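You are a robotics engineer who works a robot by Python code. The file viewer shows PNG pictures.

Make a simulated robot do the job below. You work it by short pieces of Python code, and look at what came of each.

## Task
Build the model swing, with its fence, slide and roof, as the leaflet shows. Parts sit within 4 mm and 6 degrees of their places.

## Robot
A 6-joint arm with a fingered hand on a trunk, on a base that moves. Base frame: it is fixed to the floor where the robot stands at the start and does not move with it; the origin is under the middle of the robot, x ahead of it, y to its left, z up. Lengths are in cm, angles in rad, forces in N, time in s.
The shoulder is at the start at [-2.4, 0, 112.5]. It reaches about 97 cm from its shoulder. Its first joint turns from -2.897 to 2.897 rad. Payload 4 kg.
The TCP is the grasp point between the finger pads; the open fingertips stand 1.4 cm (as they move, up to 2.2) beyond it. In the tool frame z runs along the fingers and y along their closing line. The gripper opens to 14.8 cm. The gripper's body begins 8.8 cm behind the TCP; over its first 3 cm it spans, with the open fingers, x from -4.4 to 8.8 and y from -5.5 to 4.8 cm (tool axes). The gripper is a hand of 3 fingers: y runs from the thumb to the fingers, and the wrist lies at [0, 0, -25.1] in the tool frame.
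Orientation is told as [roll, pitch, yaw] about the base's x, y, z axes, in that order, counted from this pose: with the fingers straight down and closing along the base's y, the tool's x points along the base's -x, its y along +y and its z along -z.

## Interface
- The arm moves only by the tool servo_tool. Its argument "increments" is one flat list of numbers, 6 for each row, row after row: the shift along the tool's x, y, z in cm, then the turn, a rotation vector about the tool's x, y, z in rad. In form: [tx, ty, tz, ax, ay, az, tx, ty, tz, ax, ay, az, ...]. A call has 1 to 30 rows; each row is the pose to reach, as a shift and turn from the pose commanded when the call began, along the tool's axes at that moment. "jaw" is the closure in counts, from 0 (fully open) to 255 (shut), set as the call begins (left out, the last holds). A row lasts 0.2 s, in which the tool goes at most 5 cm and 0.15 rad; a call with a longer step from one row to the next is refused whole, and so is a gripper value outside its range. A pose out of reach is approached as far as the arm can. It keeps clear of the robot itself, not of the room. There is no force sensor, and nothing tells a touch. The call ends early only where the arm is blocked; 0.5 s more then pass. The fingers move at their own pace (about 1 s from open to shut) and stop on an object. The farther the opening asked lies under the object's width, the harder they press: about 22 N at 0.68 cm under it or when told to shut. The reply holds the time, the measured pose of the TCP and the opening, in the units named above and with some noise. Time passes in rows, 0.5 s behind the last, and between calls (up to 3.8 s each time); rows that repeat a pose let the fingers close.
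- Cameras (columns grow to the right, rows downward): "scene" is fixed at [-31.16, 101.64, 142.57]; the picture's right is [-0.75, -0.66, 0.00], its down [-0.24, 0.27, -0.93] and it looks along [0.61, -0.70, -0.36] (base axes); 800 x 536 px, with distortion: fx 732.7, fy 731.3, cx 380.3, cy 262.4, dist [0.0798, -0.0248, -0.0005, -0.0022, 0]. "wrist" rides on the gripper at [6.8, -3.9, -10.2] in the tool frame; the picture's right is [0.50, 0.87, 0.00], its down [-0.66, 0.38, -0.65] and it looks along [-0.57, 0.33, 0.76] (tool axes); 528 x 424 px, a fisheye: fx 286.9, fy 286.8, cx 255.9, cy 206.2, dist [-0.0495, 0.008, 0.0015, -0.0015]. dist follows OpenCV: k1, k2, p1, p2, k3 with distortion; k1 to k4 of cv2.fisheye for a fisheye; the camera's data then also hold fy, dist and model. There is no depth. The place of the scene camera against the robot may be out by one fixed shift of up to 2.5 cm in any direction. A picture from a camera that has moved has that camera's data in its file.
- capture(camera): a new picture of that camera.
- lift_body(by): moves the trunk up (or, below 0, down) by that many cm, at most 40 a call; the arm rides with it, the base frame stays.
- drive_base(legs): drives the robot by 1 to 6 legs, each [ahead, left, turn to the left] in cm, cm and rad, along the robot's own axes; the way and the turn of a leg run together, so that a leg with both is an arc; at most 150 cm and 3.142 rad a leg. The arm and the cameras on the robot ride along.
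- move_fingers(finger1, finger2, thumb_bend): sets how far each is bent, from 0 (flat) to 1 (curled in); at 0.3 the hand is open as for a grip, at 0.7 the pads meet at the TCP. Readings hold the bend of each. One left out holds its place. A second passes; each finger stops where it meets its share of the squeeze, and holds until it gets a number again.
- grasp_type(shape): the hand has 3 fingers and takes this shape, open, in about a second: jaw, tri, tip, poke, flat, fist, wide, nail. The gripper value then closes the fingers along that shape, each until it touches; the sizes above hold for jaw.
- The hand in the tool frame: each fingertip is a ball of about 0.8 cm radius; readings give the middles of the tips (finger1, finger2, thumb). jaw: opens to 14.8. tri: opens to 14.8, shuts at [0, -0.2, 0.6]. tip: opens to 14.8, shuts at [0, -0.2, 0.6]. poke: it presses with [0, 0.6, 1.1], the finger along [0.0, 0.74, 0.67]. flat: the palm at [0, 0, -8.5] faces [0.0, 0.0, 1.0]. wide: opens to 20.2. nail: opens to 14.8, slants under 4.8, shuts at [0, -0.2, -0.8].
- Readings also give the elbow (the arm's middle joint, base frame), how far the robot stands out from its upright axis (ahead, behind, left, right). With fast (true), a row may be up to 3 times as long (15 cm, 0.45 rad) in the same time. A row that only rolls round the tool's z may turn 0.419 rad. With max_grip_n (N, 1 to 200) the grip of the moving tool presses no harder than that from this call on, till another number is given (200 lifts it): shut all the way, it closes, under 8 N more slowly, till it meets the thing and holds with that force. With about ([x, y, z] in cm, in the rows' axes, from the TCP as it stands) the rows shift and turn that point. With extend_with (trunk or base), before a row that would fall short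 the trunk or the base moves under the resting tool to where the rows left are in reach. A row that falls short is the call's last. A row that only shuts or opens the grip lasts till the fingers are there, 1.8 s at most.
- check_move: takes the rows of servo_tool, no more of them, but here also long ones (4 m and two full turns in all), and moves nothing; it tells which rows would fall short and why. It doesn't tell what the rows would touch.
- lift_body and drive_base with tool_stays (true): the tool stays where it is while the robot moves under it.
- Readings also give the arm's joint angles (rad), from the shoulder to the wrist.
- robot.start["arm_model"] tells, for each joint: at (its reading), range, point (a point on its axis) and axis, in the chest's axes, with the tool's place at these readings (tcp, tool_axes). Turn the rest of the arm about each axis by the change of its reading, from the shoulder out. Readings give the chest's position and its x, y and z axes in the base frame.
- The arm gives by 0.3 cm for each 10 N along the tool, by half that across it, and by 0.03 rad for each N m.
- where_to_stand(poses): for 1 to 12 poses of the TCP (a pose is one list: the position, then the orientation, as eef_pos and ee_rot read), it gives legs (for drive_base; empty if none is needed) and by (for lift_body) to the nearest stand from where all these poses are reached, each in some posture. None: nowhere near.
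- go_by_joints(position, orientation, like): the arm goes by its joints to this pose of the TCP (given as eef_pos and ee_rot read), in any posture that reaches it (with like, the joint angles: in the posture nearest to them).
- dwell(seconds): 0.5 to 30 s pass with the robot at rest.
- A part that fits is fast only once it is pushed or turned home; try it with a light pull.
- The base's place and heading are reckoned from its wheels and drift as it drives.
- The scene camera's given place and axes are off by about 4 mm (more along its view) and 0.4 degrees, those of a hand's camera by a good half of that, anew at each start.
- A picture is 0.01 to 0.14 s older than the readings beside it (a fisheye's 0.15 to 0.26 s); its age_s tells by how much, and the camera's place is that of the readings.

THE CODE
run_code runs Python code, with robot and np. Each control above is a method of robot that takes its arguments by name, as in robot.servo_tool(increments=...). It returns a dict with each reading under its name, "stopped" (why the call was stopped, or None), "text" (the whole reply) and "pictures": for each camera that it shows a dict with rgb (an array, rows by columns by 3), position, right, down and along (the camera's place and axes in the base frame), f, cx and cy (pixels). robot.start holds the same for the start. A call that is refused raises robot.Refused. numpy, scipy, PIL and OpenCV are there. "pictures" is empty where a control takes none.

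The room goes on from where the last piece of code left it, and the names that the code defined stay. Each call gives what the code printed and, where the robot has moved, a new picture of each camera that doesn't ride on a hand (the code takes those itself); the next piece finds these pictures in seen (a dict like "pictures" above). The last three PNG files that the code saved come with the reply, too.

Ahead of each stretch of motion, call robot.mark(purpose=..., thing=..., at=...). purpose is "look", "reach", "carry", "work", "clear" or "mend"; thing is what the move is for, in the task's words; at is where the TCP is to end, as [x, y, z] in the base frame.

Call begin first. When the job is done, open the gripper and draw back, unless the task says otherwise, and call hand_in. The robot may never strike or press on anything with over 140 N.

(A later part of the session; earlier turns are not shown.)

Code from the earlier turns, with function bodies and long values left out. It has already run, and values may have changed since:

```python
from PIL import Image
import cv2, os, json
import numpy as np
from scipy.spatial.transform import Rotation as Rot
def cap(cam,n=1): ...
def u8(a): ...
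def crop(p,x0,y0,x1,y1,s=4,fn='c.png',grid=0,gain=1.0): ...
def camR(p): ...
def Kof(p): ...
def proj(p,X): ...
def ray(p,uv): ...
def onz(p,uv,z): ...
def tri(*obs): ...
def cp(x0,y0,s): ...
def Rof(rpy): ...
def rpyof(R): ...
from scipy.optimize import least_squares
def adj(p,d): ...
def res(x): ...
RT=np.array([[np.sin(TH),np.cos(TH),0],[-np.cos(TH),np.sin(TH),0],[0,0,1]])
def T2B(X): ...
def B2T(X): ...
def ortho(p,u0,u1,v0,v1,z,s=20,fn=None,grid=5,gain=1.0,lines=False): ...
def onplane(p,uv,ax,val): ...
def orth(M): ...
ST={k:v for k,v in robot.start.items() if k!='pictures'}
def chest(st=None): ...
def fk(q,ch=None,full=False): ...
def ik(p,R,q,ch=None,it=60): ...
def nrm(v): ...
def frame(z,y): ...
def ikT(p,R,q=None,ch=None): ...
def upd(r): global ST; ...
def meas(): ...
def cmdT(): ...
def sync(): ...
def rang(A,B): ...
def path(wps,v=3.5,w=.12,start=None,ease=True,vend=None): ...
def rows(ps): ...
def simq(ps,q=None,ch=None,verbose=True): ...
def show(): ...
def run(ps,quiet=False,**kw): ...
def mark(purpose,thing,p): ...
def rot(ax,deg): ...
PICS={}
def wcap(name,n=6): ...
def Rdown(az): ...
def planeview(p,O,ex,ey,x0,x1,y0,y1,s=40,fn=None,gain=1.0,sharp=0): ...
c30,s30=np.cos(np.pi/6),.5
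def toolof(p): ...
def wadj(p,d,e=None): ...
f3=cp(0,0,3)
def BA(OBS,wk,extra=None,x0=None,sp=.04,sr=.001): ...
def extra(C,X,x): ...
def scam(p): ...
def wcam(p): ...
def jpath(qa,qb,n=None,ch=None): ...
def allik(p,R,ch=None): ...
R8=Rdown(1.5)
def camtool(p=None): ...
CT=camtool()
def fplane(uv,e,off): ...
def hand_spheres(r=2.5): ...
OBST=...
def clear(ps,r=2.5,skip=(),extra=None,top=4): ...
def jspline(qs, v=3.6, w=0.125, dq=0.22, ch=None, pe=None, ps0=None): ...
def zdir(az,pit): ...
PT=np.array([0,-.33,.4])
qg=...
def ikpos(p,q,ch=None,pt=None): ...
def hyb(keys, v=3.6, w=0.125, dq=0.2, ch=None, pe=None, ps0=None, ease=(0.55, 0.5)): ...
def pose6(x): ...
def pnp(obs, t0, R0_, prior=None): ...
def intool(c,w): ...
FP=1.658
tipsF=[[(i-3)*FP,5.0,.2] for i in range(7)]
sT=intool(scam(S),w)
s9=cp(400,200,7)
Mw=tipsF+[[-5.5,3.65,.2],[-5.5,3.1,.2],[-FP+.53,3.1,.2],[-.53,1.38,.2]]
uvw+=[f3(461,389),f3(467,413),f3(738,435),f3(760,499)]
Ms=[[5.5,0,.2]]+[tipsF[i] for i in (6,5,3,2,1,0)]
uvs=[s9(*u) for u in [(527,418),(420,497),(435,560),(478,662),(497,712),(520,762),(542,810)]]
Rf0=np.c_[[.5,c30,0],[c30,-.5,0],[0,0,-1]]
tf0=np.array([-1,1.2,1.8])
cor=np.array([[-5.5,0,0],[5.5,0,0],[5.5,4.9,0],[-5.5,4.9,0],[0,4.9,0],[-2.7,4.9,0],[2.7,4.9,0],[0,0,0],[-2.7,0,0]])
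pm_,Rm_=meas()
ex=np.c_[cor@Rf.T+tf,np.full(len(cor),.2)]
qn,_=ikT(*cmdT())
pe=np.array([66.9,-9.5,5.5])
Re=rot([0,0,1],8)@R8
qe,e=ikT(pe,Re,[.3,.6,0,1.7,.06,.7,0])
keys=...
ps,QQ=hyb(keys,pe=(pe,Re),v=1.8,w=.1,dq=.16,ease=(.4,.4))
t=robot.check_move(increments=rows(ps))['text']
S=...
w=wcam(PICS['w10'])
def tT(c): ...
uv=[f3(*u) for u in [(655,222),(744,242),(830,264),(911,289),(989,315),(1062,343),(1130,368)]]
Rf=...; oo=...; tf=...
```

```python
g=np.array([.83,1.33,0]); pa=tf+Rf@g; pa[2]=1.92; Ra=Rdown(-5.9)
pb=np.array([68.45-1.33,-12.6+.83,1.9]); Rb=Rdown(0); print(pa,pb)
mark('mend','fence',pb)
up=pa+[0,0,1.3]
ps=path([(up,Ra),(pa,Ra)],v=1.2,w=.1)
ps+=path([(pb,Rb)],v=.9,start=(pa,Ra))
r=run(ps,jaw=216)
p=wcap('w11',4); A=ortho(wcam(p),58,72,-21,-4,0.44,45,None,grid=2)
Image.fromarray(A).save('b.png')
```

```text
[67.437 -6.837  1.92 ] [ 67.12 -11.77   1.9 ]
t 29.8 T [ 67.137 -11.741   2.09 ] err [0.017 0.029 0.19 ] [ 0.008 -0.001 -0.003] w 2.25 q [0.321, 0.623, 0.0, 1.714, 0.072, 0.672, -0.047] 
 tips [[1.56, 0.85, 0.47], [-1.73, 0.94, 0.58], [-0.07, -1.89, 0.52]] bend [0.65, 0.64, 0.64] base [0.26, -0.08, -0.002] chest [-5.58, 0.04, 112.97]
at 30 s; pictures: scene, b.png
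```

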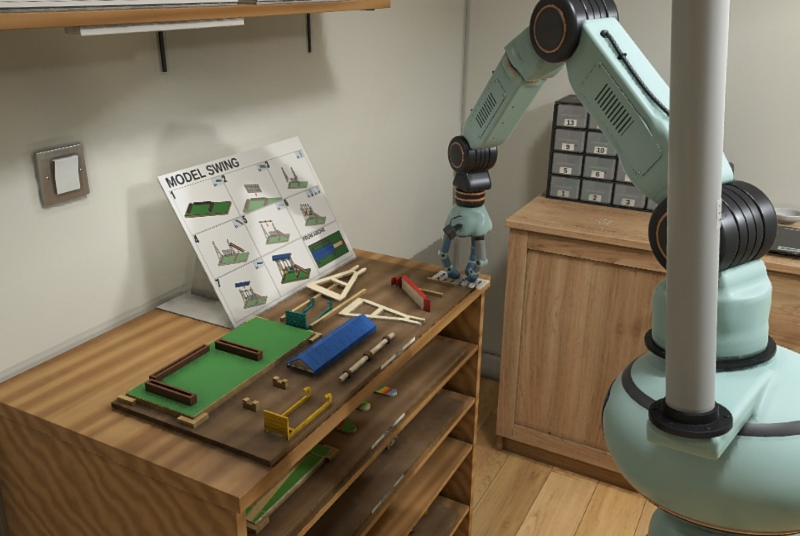

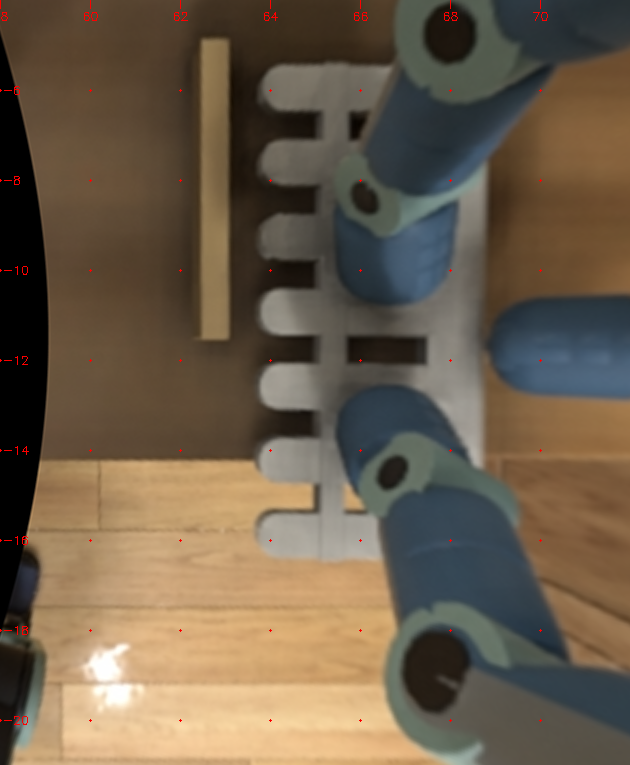

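```python
pb2=pb+[-.1,-1.5,0]
r=run(path([(pb2,Rb)],v=.6))
p=wcap('w12',4); A=ortho(wcam(p),58,72,-21,-4,0.44,45,None,grid=2)
mark('clear','fence',pb2+[0,0,1.4])
r=run([(pb2+[0,0,z],Rb) for z in (.2,.45,.8,1.4)],jaw=206)
p=wcap('w13',4); B=ortho(wcam(p),58,72,-21,-4,0.44,45,None,grid=2)
Image.fromarray(np.hstack([A,B])).save('b.png')
```

```text
t 31.1 T [ 66.962 -13.001   2.09 ] err [-0.058  0.269  0.19 ] [ 0.008 -0.001 -0.003] w 2.29 q [0.332, 0.6, 0.0, 1.765, 0.077, 0.644, -0.063] 
 tips [[1.66, 0.92, 0.51], [-1.73, 0.94, 0.58], [0.0, -1.93, 0.46]] bend [0.64, 0.64, 0.63] base [0.26, -0.08, -0.002] chest [-5.58, 0.03, 112.97]
t 32.4 T [ 66.899 -13.111   3.11 ] err [-0.121  0.159 -0.19 ] [ 0.004 -0.001 -0.003] w 2.93 q [0.333, 0.581, 0.0, 1.763, 0.07, 0.67, -0.061] 
 tips [[1.37, 0.78, 0.33], [-1.22, 0.7, 0.3], [0.07, -1.84, 0.3]] bend [0.67, 0.68, 0.62] base [0.26, -0.08, -0.002] chest [-5.55, 0.02, 112.97]
at 32 s; pictures: scene, b.png
```

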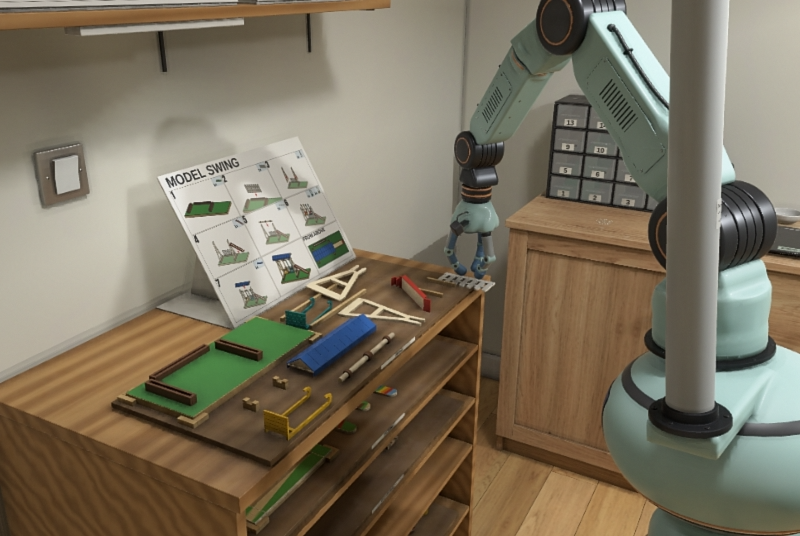

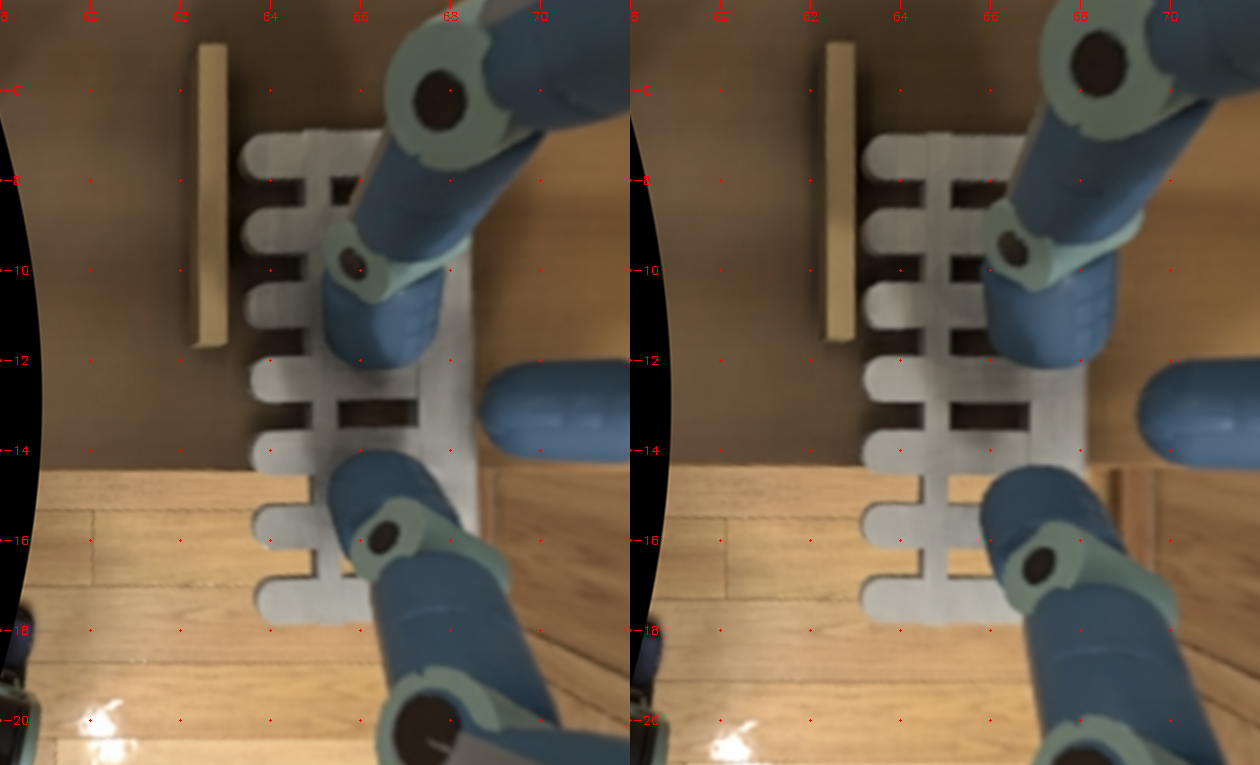

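```python
pinch=np.array([64.8,-16.25,.24])
Rg=frame(zdir(47,5),[0,0,1]); pg=pinch-Rg@PT
Rp=frame(zdir(47,9),[0,0,1]); pp_=np.array([61.3,-18.3,1.1]); qp,e=ikT(pp_,Rp,qg)
qn,_=ikT(*cmdT())
keys=[(cmdT()[0],qn[4:]),([66.8,-13.1,4.6],[.09,.6,-.06]),([66,-12.5,6.8],[.3,-.45,.03]),([63.3,-14.6,6.2],[.53,-1.32,.18]),([61.1,-17.2,4.2],[.67,-1.72,.29]),(pp_,qp[4:])]
ps,QQ=hyb(keys,pe=(pp_,Rp),v=2.5)
OBST['fence']=([63.15,-18.0,0],[68.2,-7.0,.44])
print(QQ[:,3].max(),clear(ps[1:],2.8))
t=robot.check_move(increments=rows(ps))['text']; print(t)
if 'fall short' not in t and clear(ps[1:],2.8)[0][1][0]>.4:
    mark('reach','fence',pg)
    r=run(ps,jaw=183)
    p=wcap('w14',6); crop(p,0,0,528,424,3,'a.png',20); print(B2T(toolof(p)[0]))
    S=cap('scene',6); PICS['s14']=S; crop(S,400,240,560,360,8,'b.png',10)
```

```text
2.517101148723375 [('fence', (0.7, 12, (0.0, -2.8, 1.0))), ('mat', (1.43, 11, (0.0, -2.8, 1.0))), ('table', (1.79, 12, (0.0, -2.8, 1.0))), ('slide', (2.47, 13, (3.1, 1.8, -0.5)))]
every row is in reach
fingertips at the last pose, as now bent (base frame): [[41.6, -11.2, 87.5], [40.0, -13.3, 87.4], [40.4, -12.1, 84.9]]
t 35.9 T [ 61.257 -18.372   1.06 ] err [-0.043 -0.072 -0.04 ] [-0.     0.006 -0.002] w 4.12 q [-0.087, 1.063, 0.0, 2.454, 0.719, -1.805, 0.325] 
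 tips [[2.51, 1.45, 0.63], [-2.55, 1.36, 0.55], [-0.01, -2.83, 0.63]] bend [0.59, 0.59, 0.59] base [0.26, -0.08, -0.002] chest [-5.56, 0.02, 112.97]
[ 61.191 -18.174   0.865]
at 36 s; pictures: scene, a.png, b.png
```

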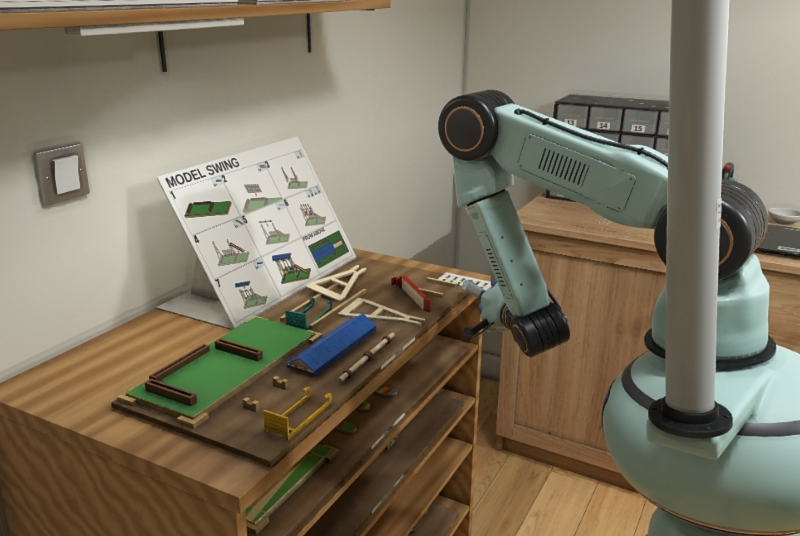

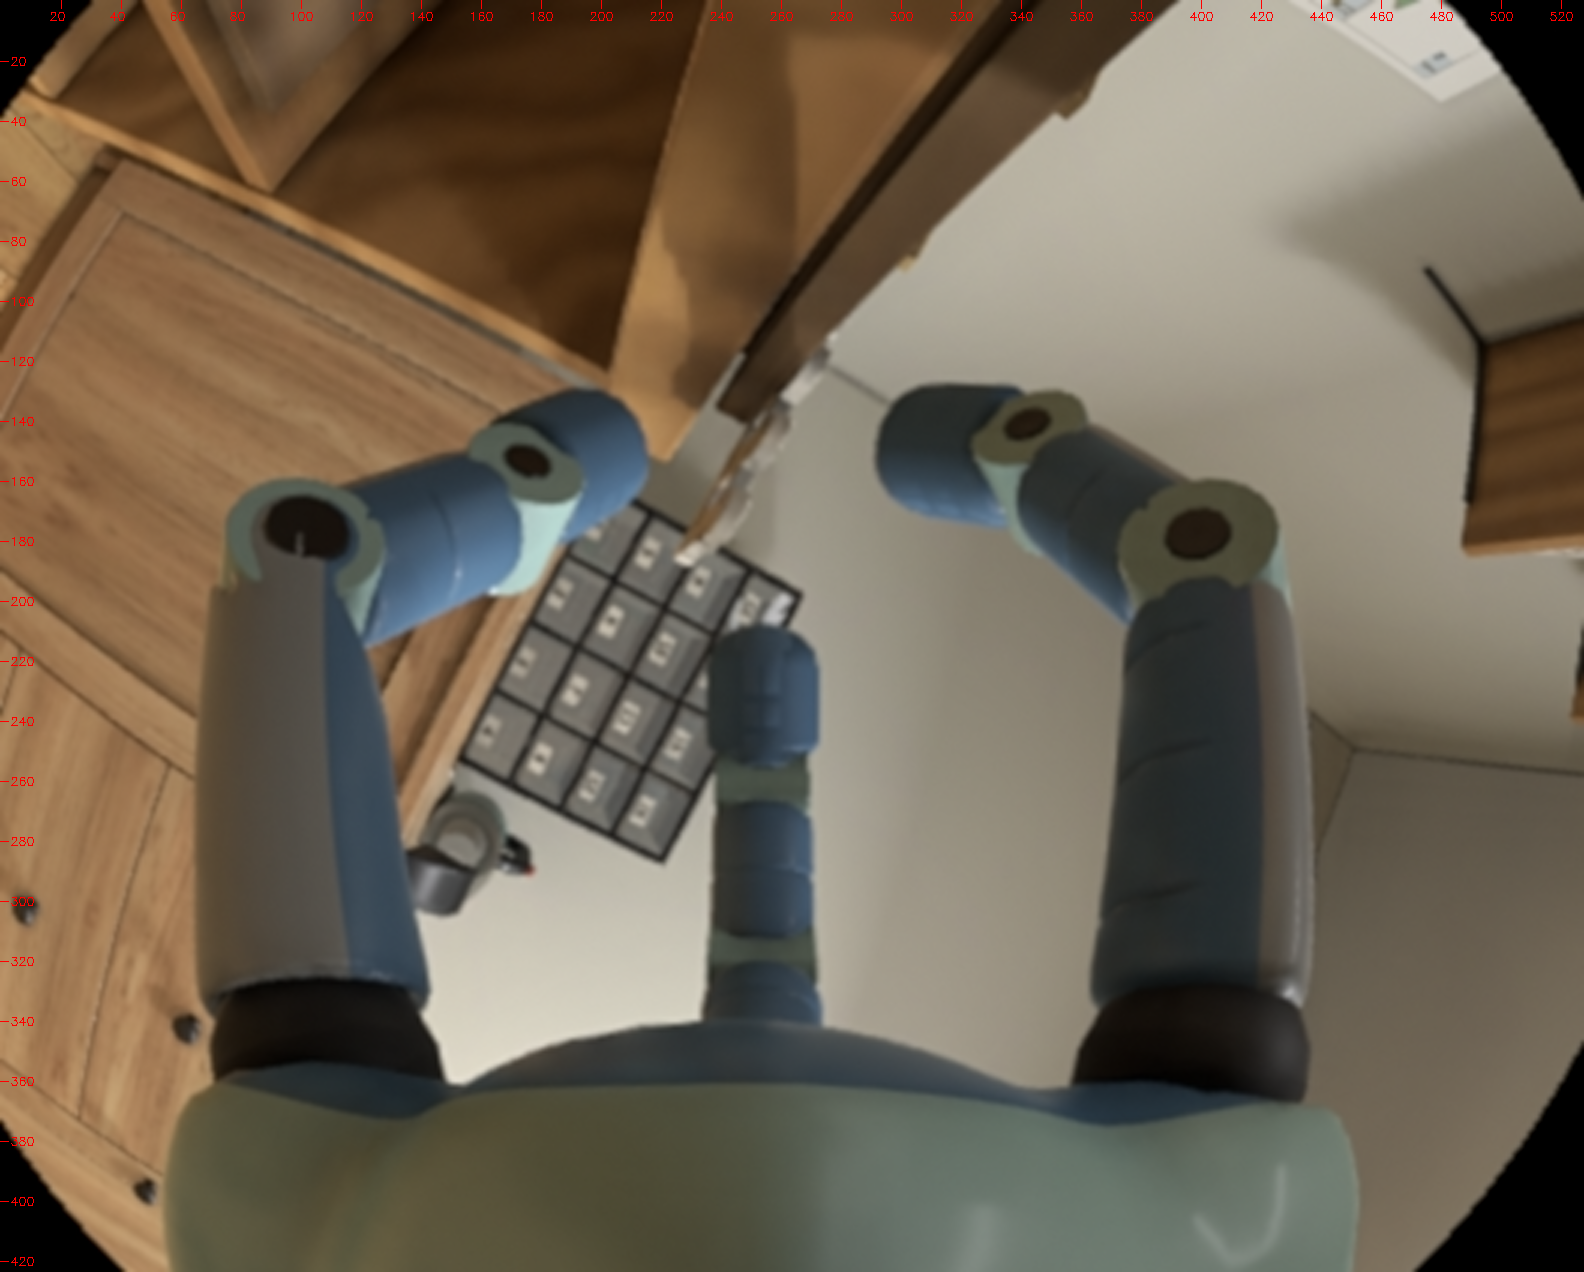

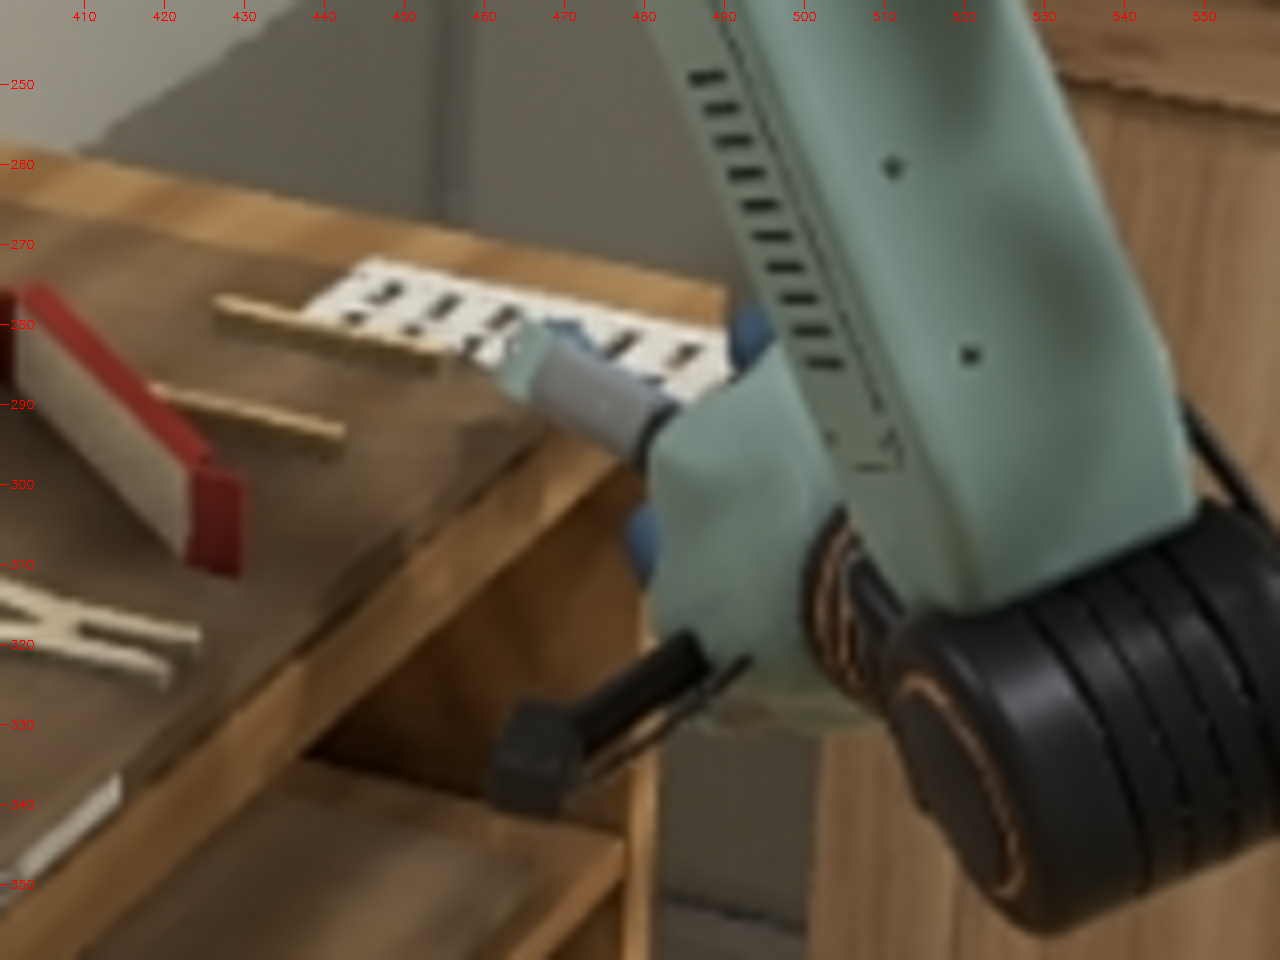

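```python
def fence_lines():
    L=[]
    for z in (.2,-.2):
        o=[[-5.5,0],[5.5,0],[5.5,4.5]]
        for i in range(6,-1,-1):
            c=(i-3)*FP
            o+=[[c+.53*np.cos(a),4.47+.53*np.sin(a)] for a in np.linspace(0,np.pi,7)]
            if i>0: o+=[[c-.53,3.65],[c-FP+.53,3.65]]
        o+=[[-5.5,0]]; L.append(np.c_[o,np.full(len(o),z)])
        for i in range(6):
            a=(i-3)*FP+.53; b=a+FP-1.06; L.append(np.array([[a,1.38,z],[b,1.38,z],[b,3.1,z],[a,3.1,z],[a,1.38,z]]))
    return L
def boxl(lo,hi):
    x0,y0,z0=lo; x1,y1,z1=hi
    return [np.array([[x0,y0,z],[x1,y0,z],[x1,y1,z],[x0,y1,z],[x0,y0,z]]) for z in (z0,z1)]+[np.array([[x,y,z0],[x,y,z1]]) for x in (x0,x1) for y in (y0,y1)]
def dense(l,st=.3):
    out=[l[0]]
    for a,b in zip(l,l[1:]):
        n=max(1,int(np.linalg.norm(b-a)/st)); out+=[a+(b-a)*k/n for k in range(1,n+1)]
    return np.array(out)
def overlay(c,groups,box,s=6,fn='a.png',gain=1.0,grid=10):
    x0,y0,x1,y1=box; a=crop(c,x0,y0,x1,y1,s,None,grid,gain)
    for L,col in groups:
        for l in L:
            uv=(proj(c,dense(np.array(l,float)))-[x0,y0]+.5)*s
            cv2.polylines(a,[np.int32(np.round(np.clip(uv,-1e4,1e4)*8))],False,col,1,cv2.LINE_AA,3)
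    if fn: Image.fromarray(a).save(fn)
    return a
def xf(L,t,R): return [np.array(l)@R.T+t for l in L]
FL=fence_lines(); RF0=np.c_[[0,1,0],[-1,0,0],[0,0,1.]]
w=tT(wcam(PICS['w14']))
overlay(w,[(xf(FL,np.array([68.2,-12.5,.24]),RF0),(255,0,0)),(boxl([50,-14.55,-.9],[68,0,.04]),(0,255,0)),(boxl([50,-14.76,-4],[74.3,0,-.96]),(0,255,255))],(180,40,340,220),8)
overlay(tT(scam(S)),[(xf(FL,np.array([68.2,-12.5,.24]),RF0),(255,0,0))],(420,255,510,305),14,'b.png');
```

```text
at 36 s; pictures: a.png, b.png
```

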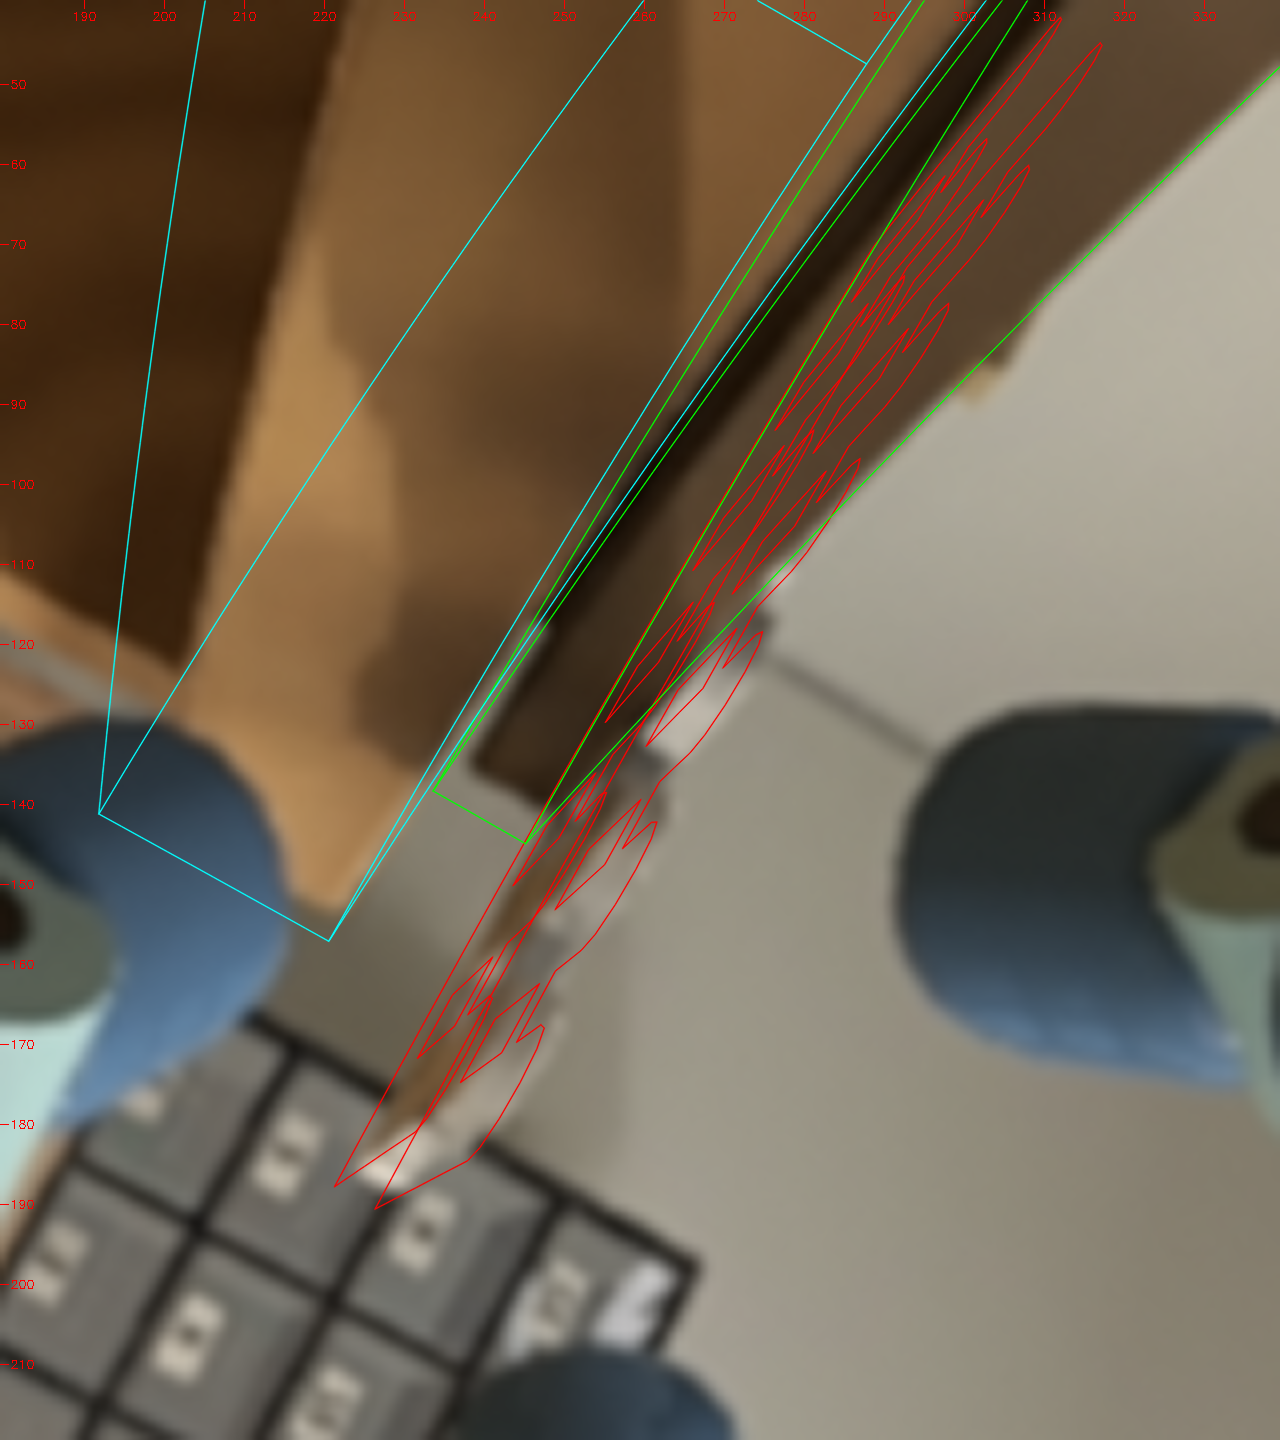

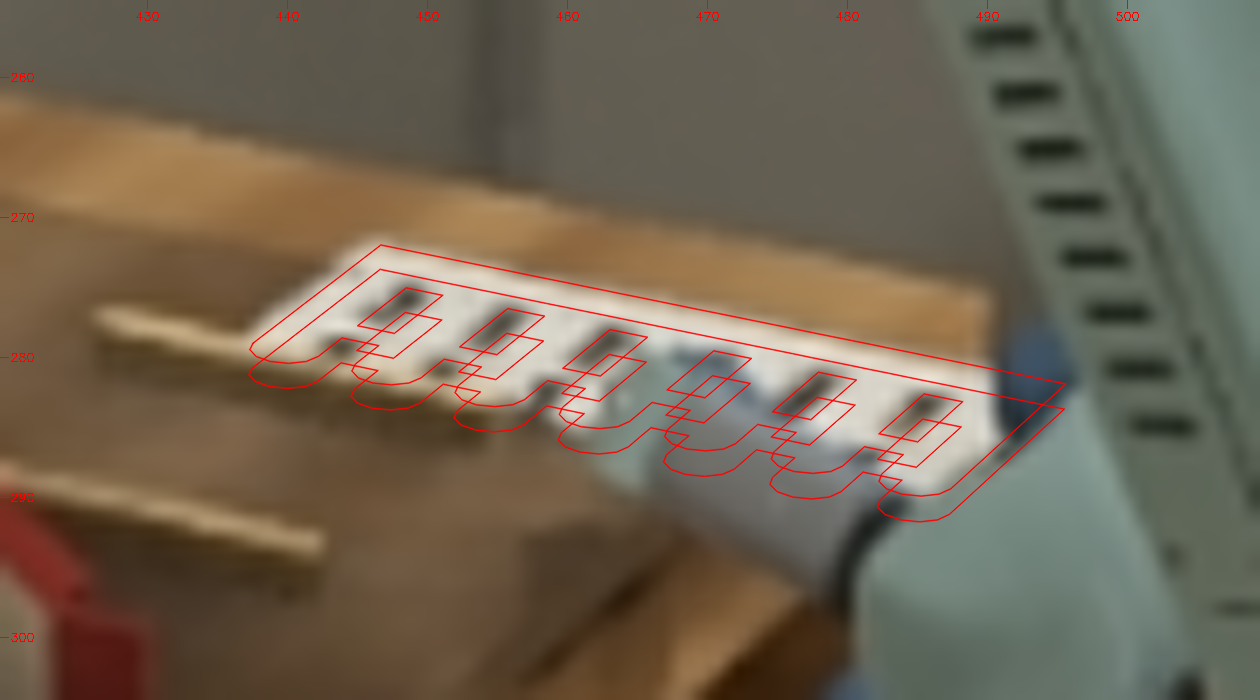

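```python
pg=pinch-Rg@PT+[0,0,.12]; print(pg)
ps=path([(pg+[-1.0,-.6,.2],Rg),(pg,Rg)],v=1.2); simq(ps)
r=run(ps)
r=run([(pg,Rg)],jaw=255,max_grip_n=20)
p=wcap('w15',6); crop(p,100,40,400,280,5,'a.png',10); print(B2T(toolof(p)[0]))
S=cap('scene',6); PICS['s15']=S; overlay(tT(scam(S)),[],(420,245,530,325),12,'b.png');
```

```text
[ 64.53  -16.502   0.724]
n 5 maxerr 0.00 maxstep [0.03  0.017 0.    0.03  0.024 0.025 0.016] end [ 0.02   1.1    0.     2.355  0.624 -1.849  0.258] min|j6| 1.80
t 37.3 T [ 64.472 -16.362   0.59 ] err [-0.057  0.14  -0.134] [ 0.003 -0.     0.   ] w 4.12 q [0.017, 1.103, 0.0, 2.354, 0.628, -1.852, 0.262] 
 tips [[2.51, 1.45, 0.63], [-2.55, 1.36, 0.55], [-0.01, -2.83, 0.63]] bend [0.59, 0.59, 0.59] base [0.26, -0.08, -0.002] chest [-5.56, 0.02, 112.97]
t 39.0 T [ 64.535 -16.406   0.68 ] err [ 0.005  0.097 -0.044] [ 0.005 -0.002  0.   ] w 0.46 q [0.017, 1.101, 0.0, 2.356, 0.628, -1.854, 0.262] 
 tips [[0.62, 0.58, 0.43], [-0.62, 0.53, 0.47], [-0.03, -0.96, 0.5]] bend [0.71, 0.71, 0.68] base [0.26, -0.08, -0.002] chest [-5.56, 0.01, 112.98]
[ 64.487 -16.335   0.665]
at 39 s; pictures: scene, a.png, b.png
```

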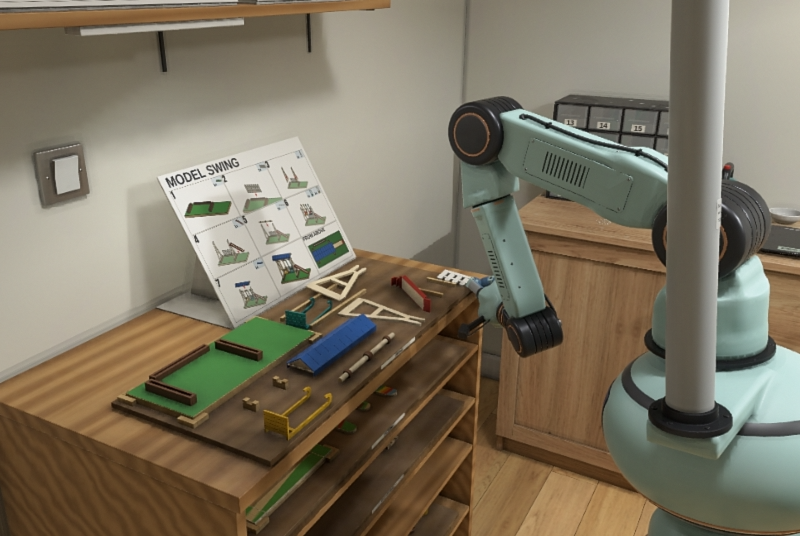

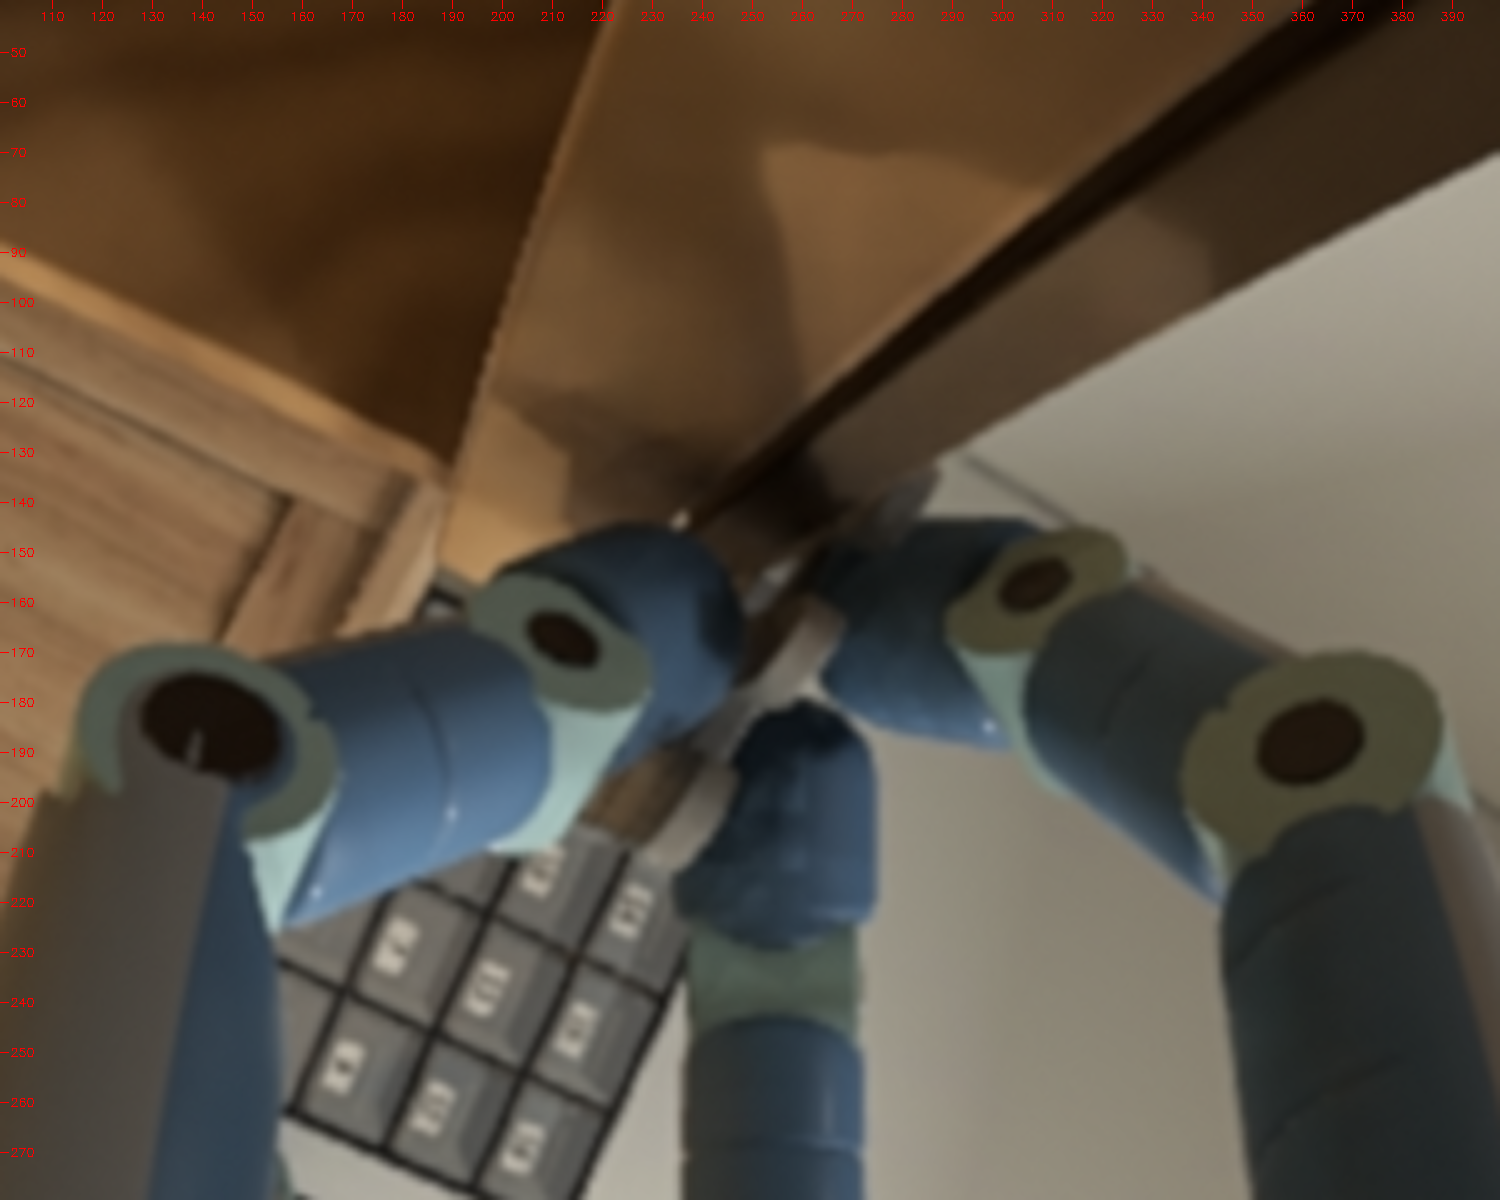

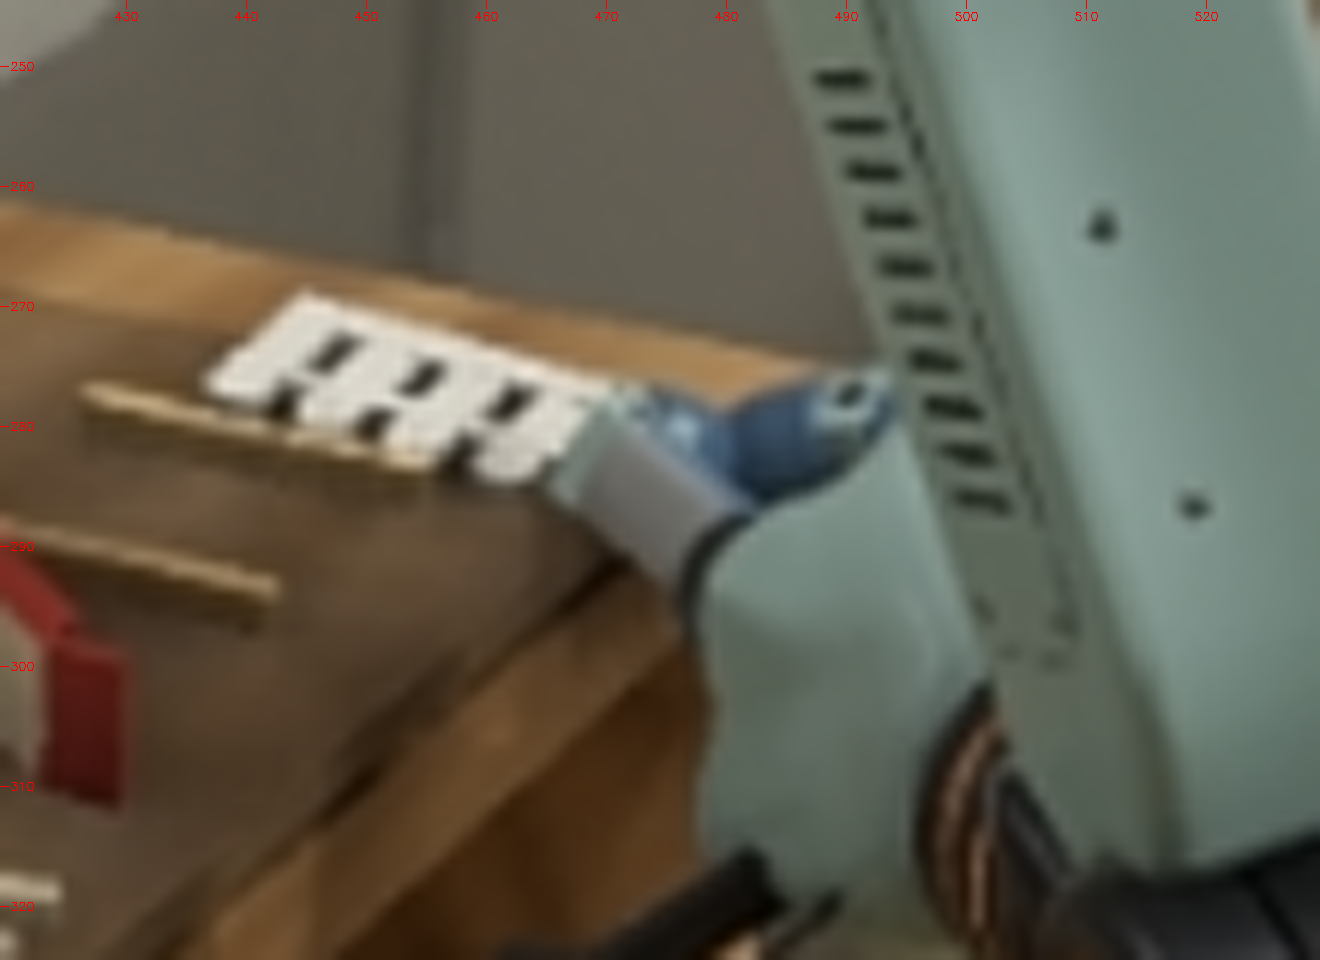

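```python
Rg0=frame(zdir(47,0),[0,0,1]); Rft=Rg0.T@RF0; tft=Rg0.T@(np.array([68.2,-12.45,0])-[pg[0],pg[1],0])+[0,-.25,0]
print(tft,Rft)
RFT=np.c_[[-1,0,0],[0,0,1],[0,1,0.]]
def tool_for(t,R,th,Rh):
    Rt=R@Rh.T; return t-Rt@th,Rt
ph,Rh=tool_for(np.array([9.7,11.95,5.0]),RFT,tft,Rft); qh,e=ikT(ph,Rh,[-.34,1.1,0,.7,.8,1.18,-.2]); print(ph,qh,e)
ex=np.c_[cor@Rft.T+tft,np.full(len(cor),.25)]
OBST.pop('fence',None)
qn,_=ikT(*cmdT())
keys=[(cmdT()[0],qn[4:]),([64.6,-16.0,3.6],[.62,-1.80,.25]),([63,-11,9.5],[.6,-1.25,.2]),([52,-3,15],[.65,-.2,.05]),([30,7,15.5],[.75,.75,-.1]),(ph+[1.5,-.5,3.5],qh[4:]),(ph,qh[4:])]
ps,QQ=hyb(keys,pe=(ph,Rh),v=3.6,w=.12,dq=.2,ease=(.4,.35))
print(len(ps),QQ[:,3].max(),clear(ps[1:],1.3,extra=ex,top=6))
t=robot.check_move(increments=rows(ps[:30]))['text']; print(t)
```

```text
[ 0.46  -0.25   5.448] [[ 0.731  0.682  0.   ]
 [ 0.     0.     1.   ]
 [ 0.682 -0.731  0.   ]]
[13.752 12.2    8.67 ] [-0.344  1.147  0.     0.62   0.748  1.234 -0.114] 0.0018307153977347229
23 2.450359837056979 [('mat', (2.04, 0, (7.4, -4.3, -10.9))), ('slotF', (2.15, 21, (-3.6, -0.2, 1.7))), ('slide', (2.33, 0, (7.4, -4.3, -10.9))), ('slotA', (2.56, 21, (4.5, -0.2, 9.2))), ('slotB', (2.56, 21, (-3.6, -0.2, 1.7))), ('table', (2.76, 0, (7.4, -4.3, -10.9)))]
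every row is in reach
fingertips at the last pose, as now bent (base frame): [[61.2, 41.3, 94.5], [61.3, 40.5, 93.6], [59.7, 40.7, 94.0]]
at 39 s; pictures: scene
```

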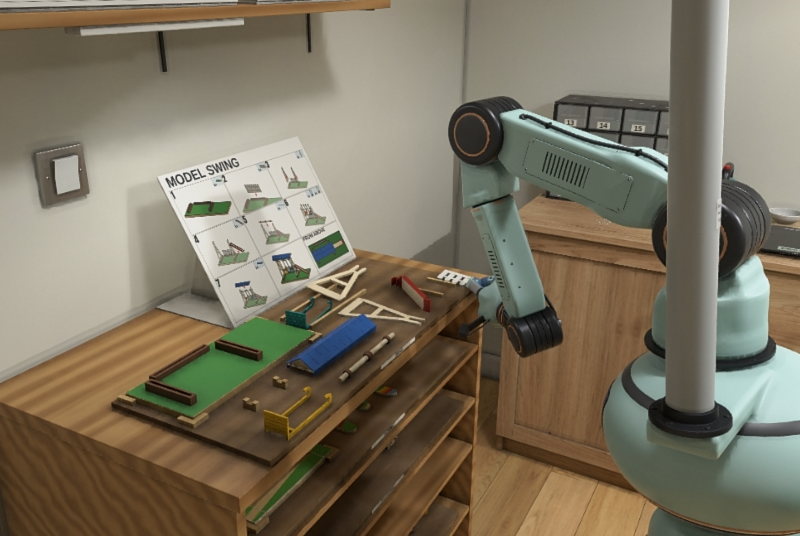

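```python
mark('carry','fence',ph-[0,0,3.7])
r=run(ps)
p=wcap('w16',10); crop(p,0,0,528,424,3,'a.png',20); print(B2T(toolof(p)[0]))
S=cap('scene',10); PICS['s16']=S; overlay(tT(scam(S)),[],(130,280,280,410),10,'b.png');
```

```text
t 44.0 T [13.806 12.335  8.81 ] err [0.054 0.135 0.14 ] [ 0.001 -0.001 -0.002] w 0.49 q [-0.344, 1.138, 0.0, 0.634, 0.747, 1.229, -0.117] 
 tips [[0.51, 0.45, 0.35], [-0.52, 0.38, 0.53], [0.02, -0.83, 0.5]] bend [0.71, 0.71, 0.68] base [0.26, -0.08, -0.002] chest [-5.55, 0.02, 112.97]
[13.714 12.5    8.721]
at 44 s; pictures: scene, a.png, b.png
```

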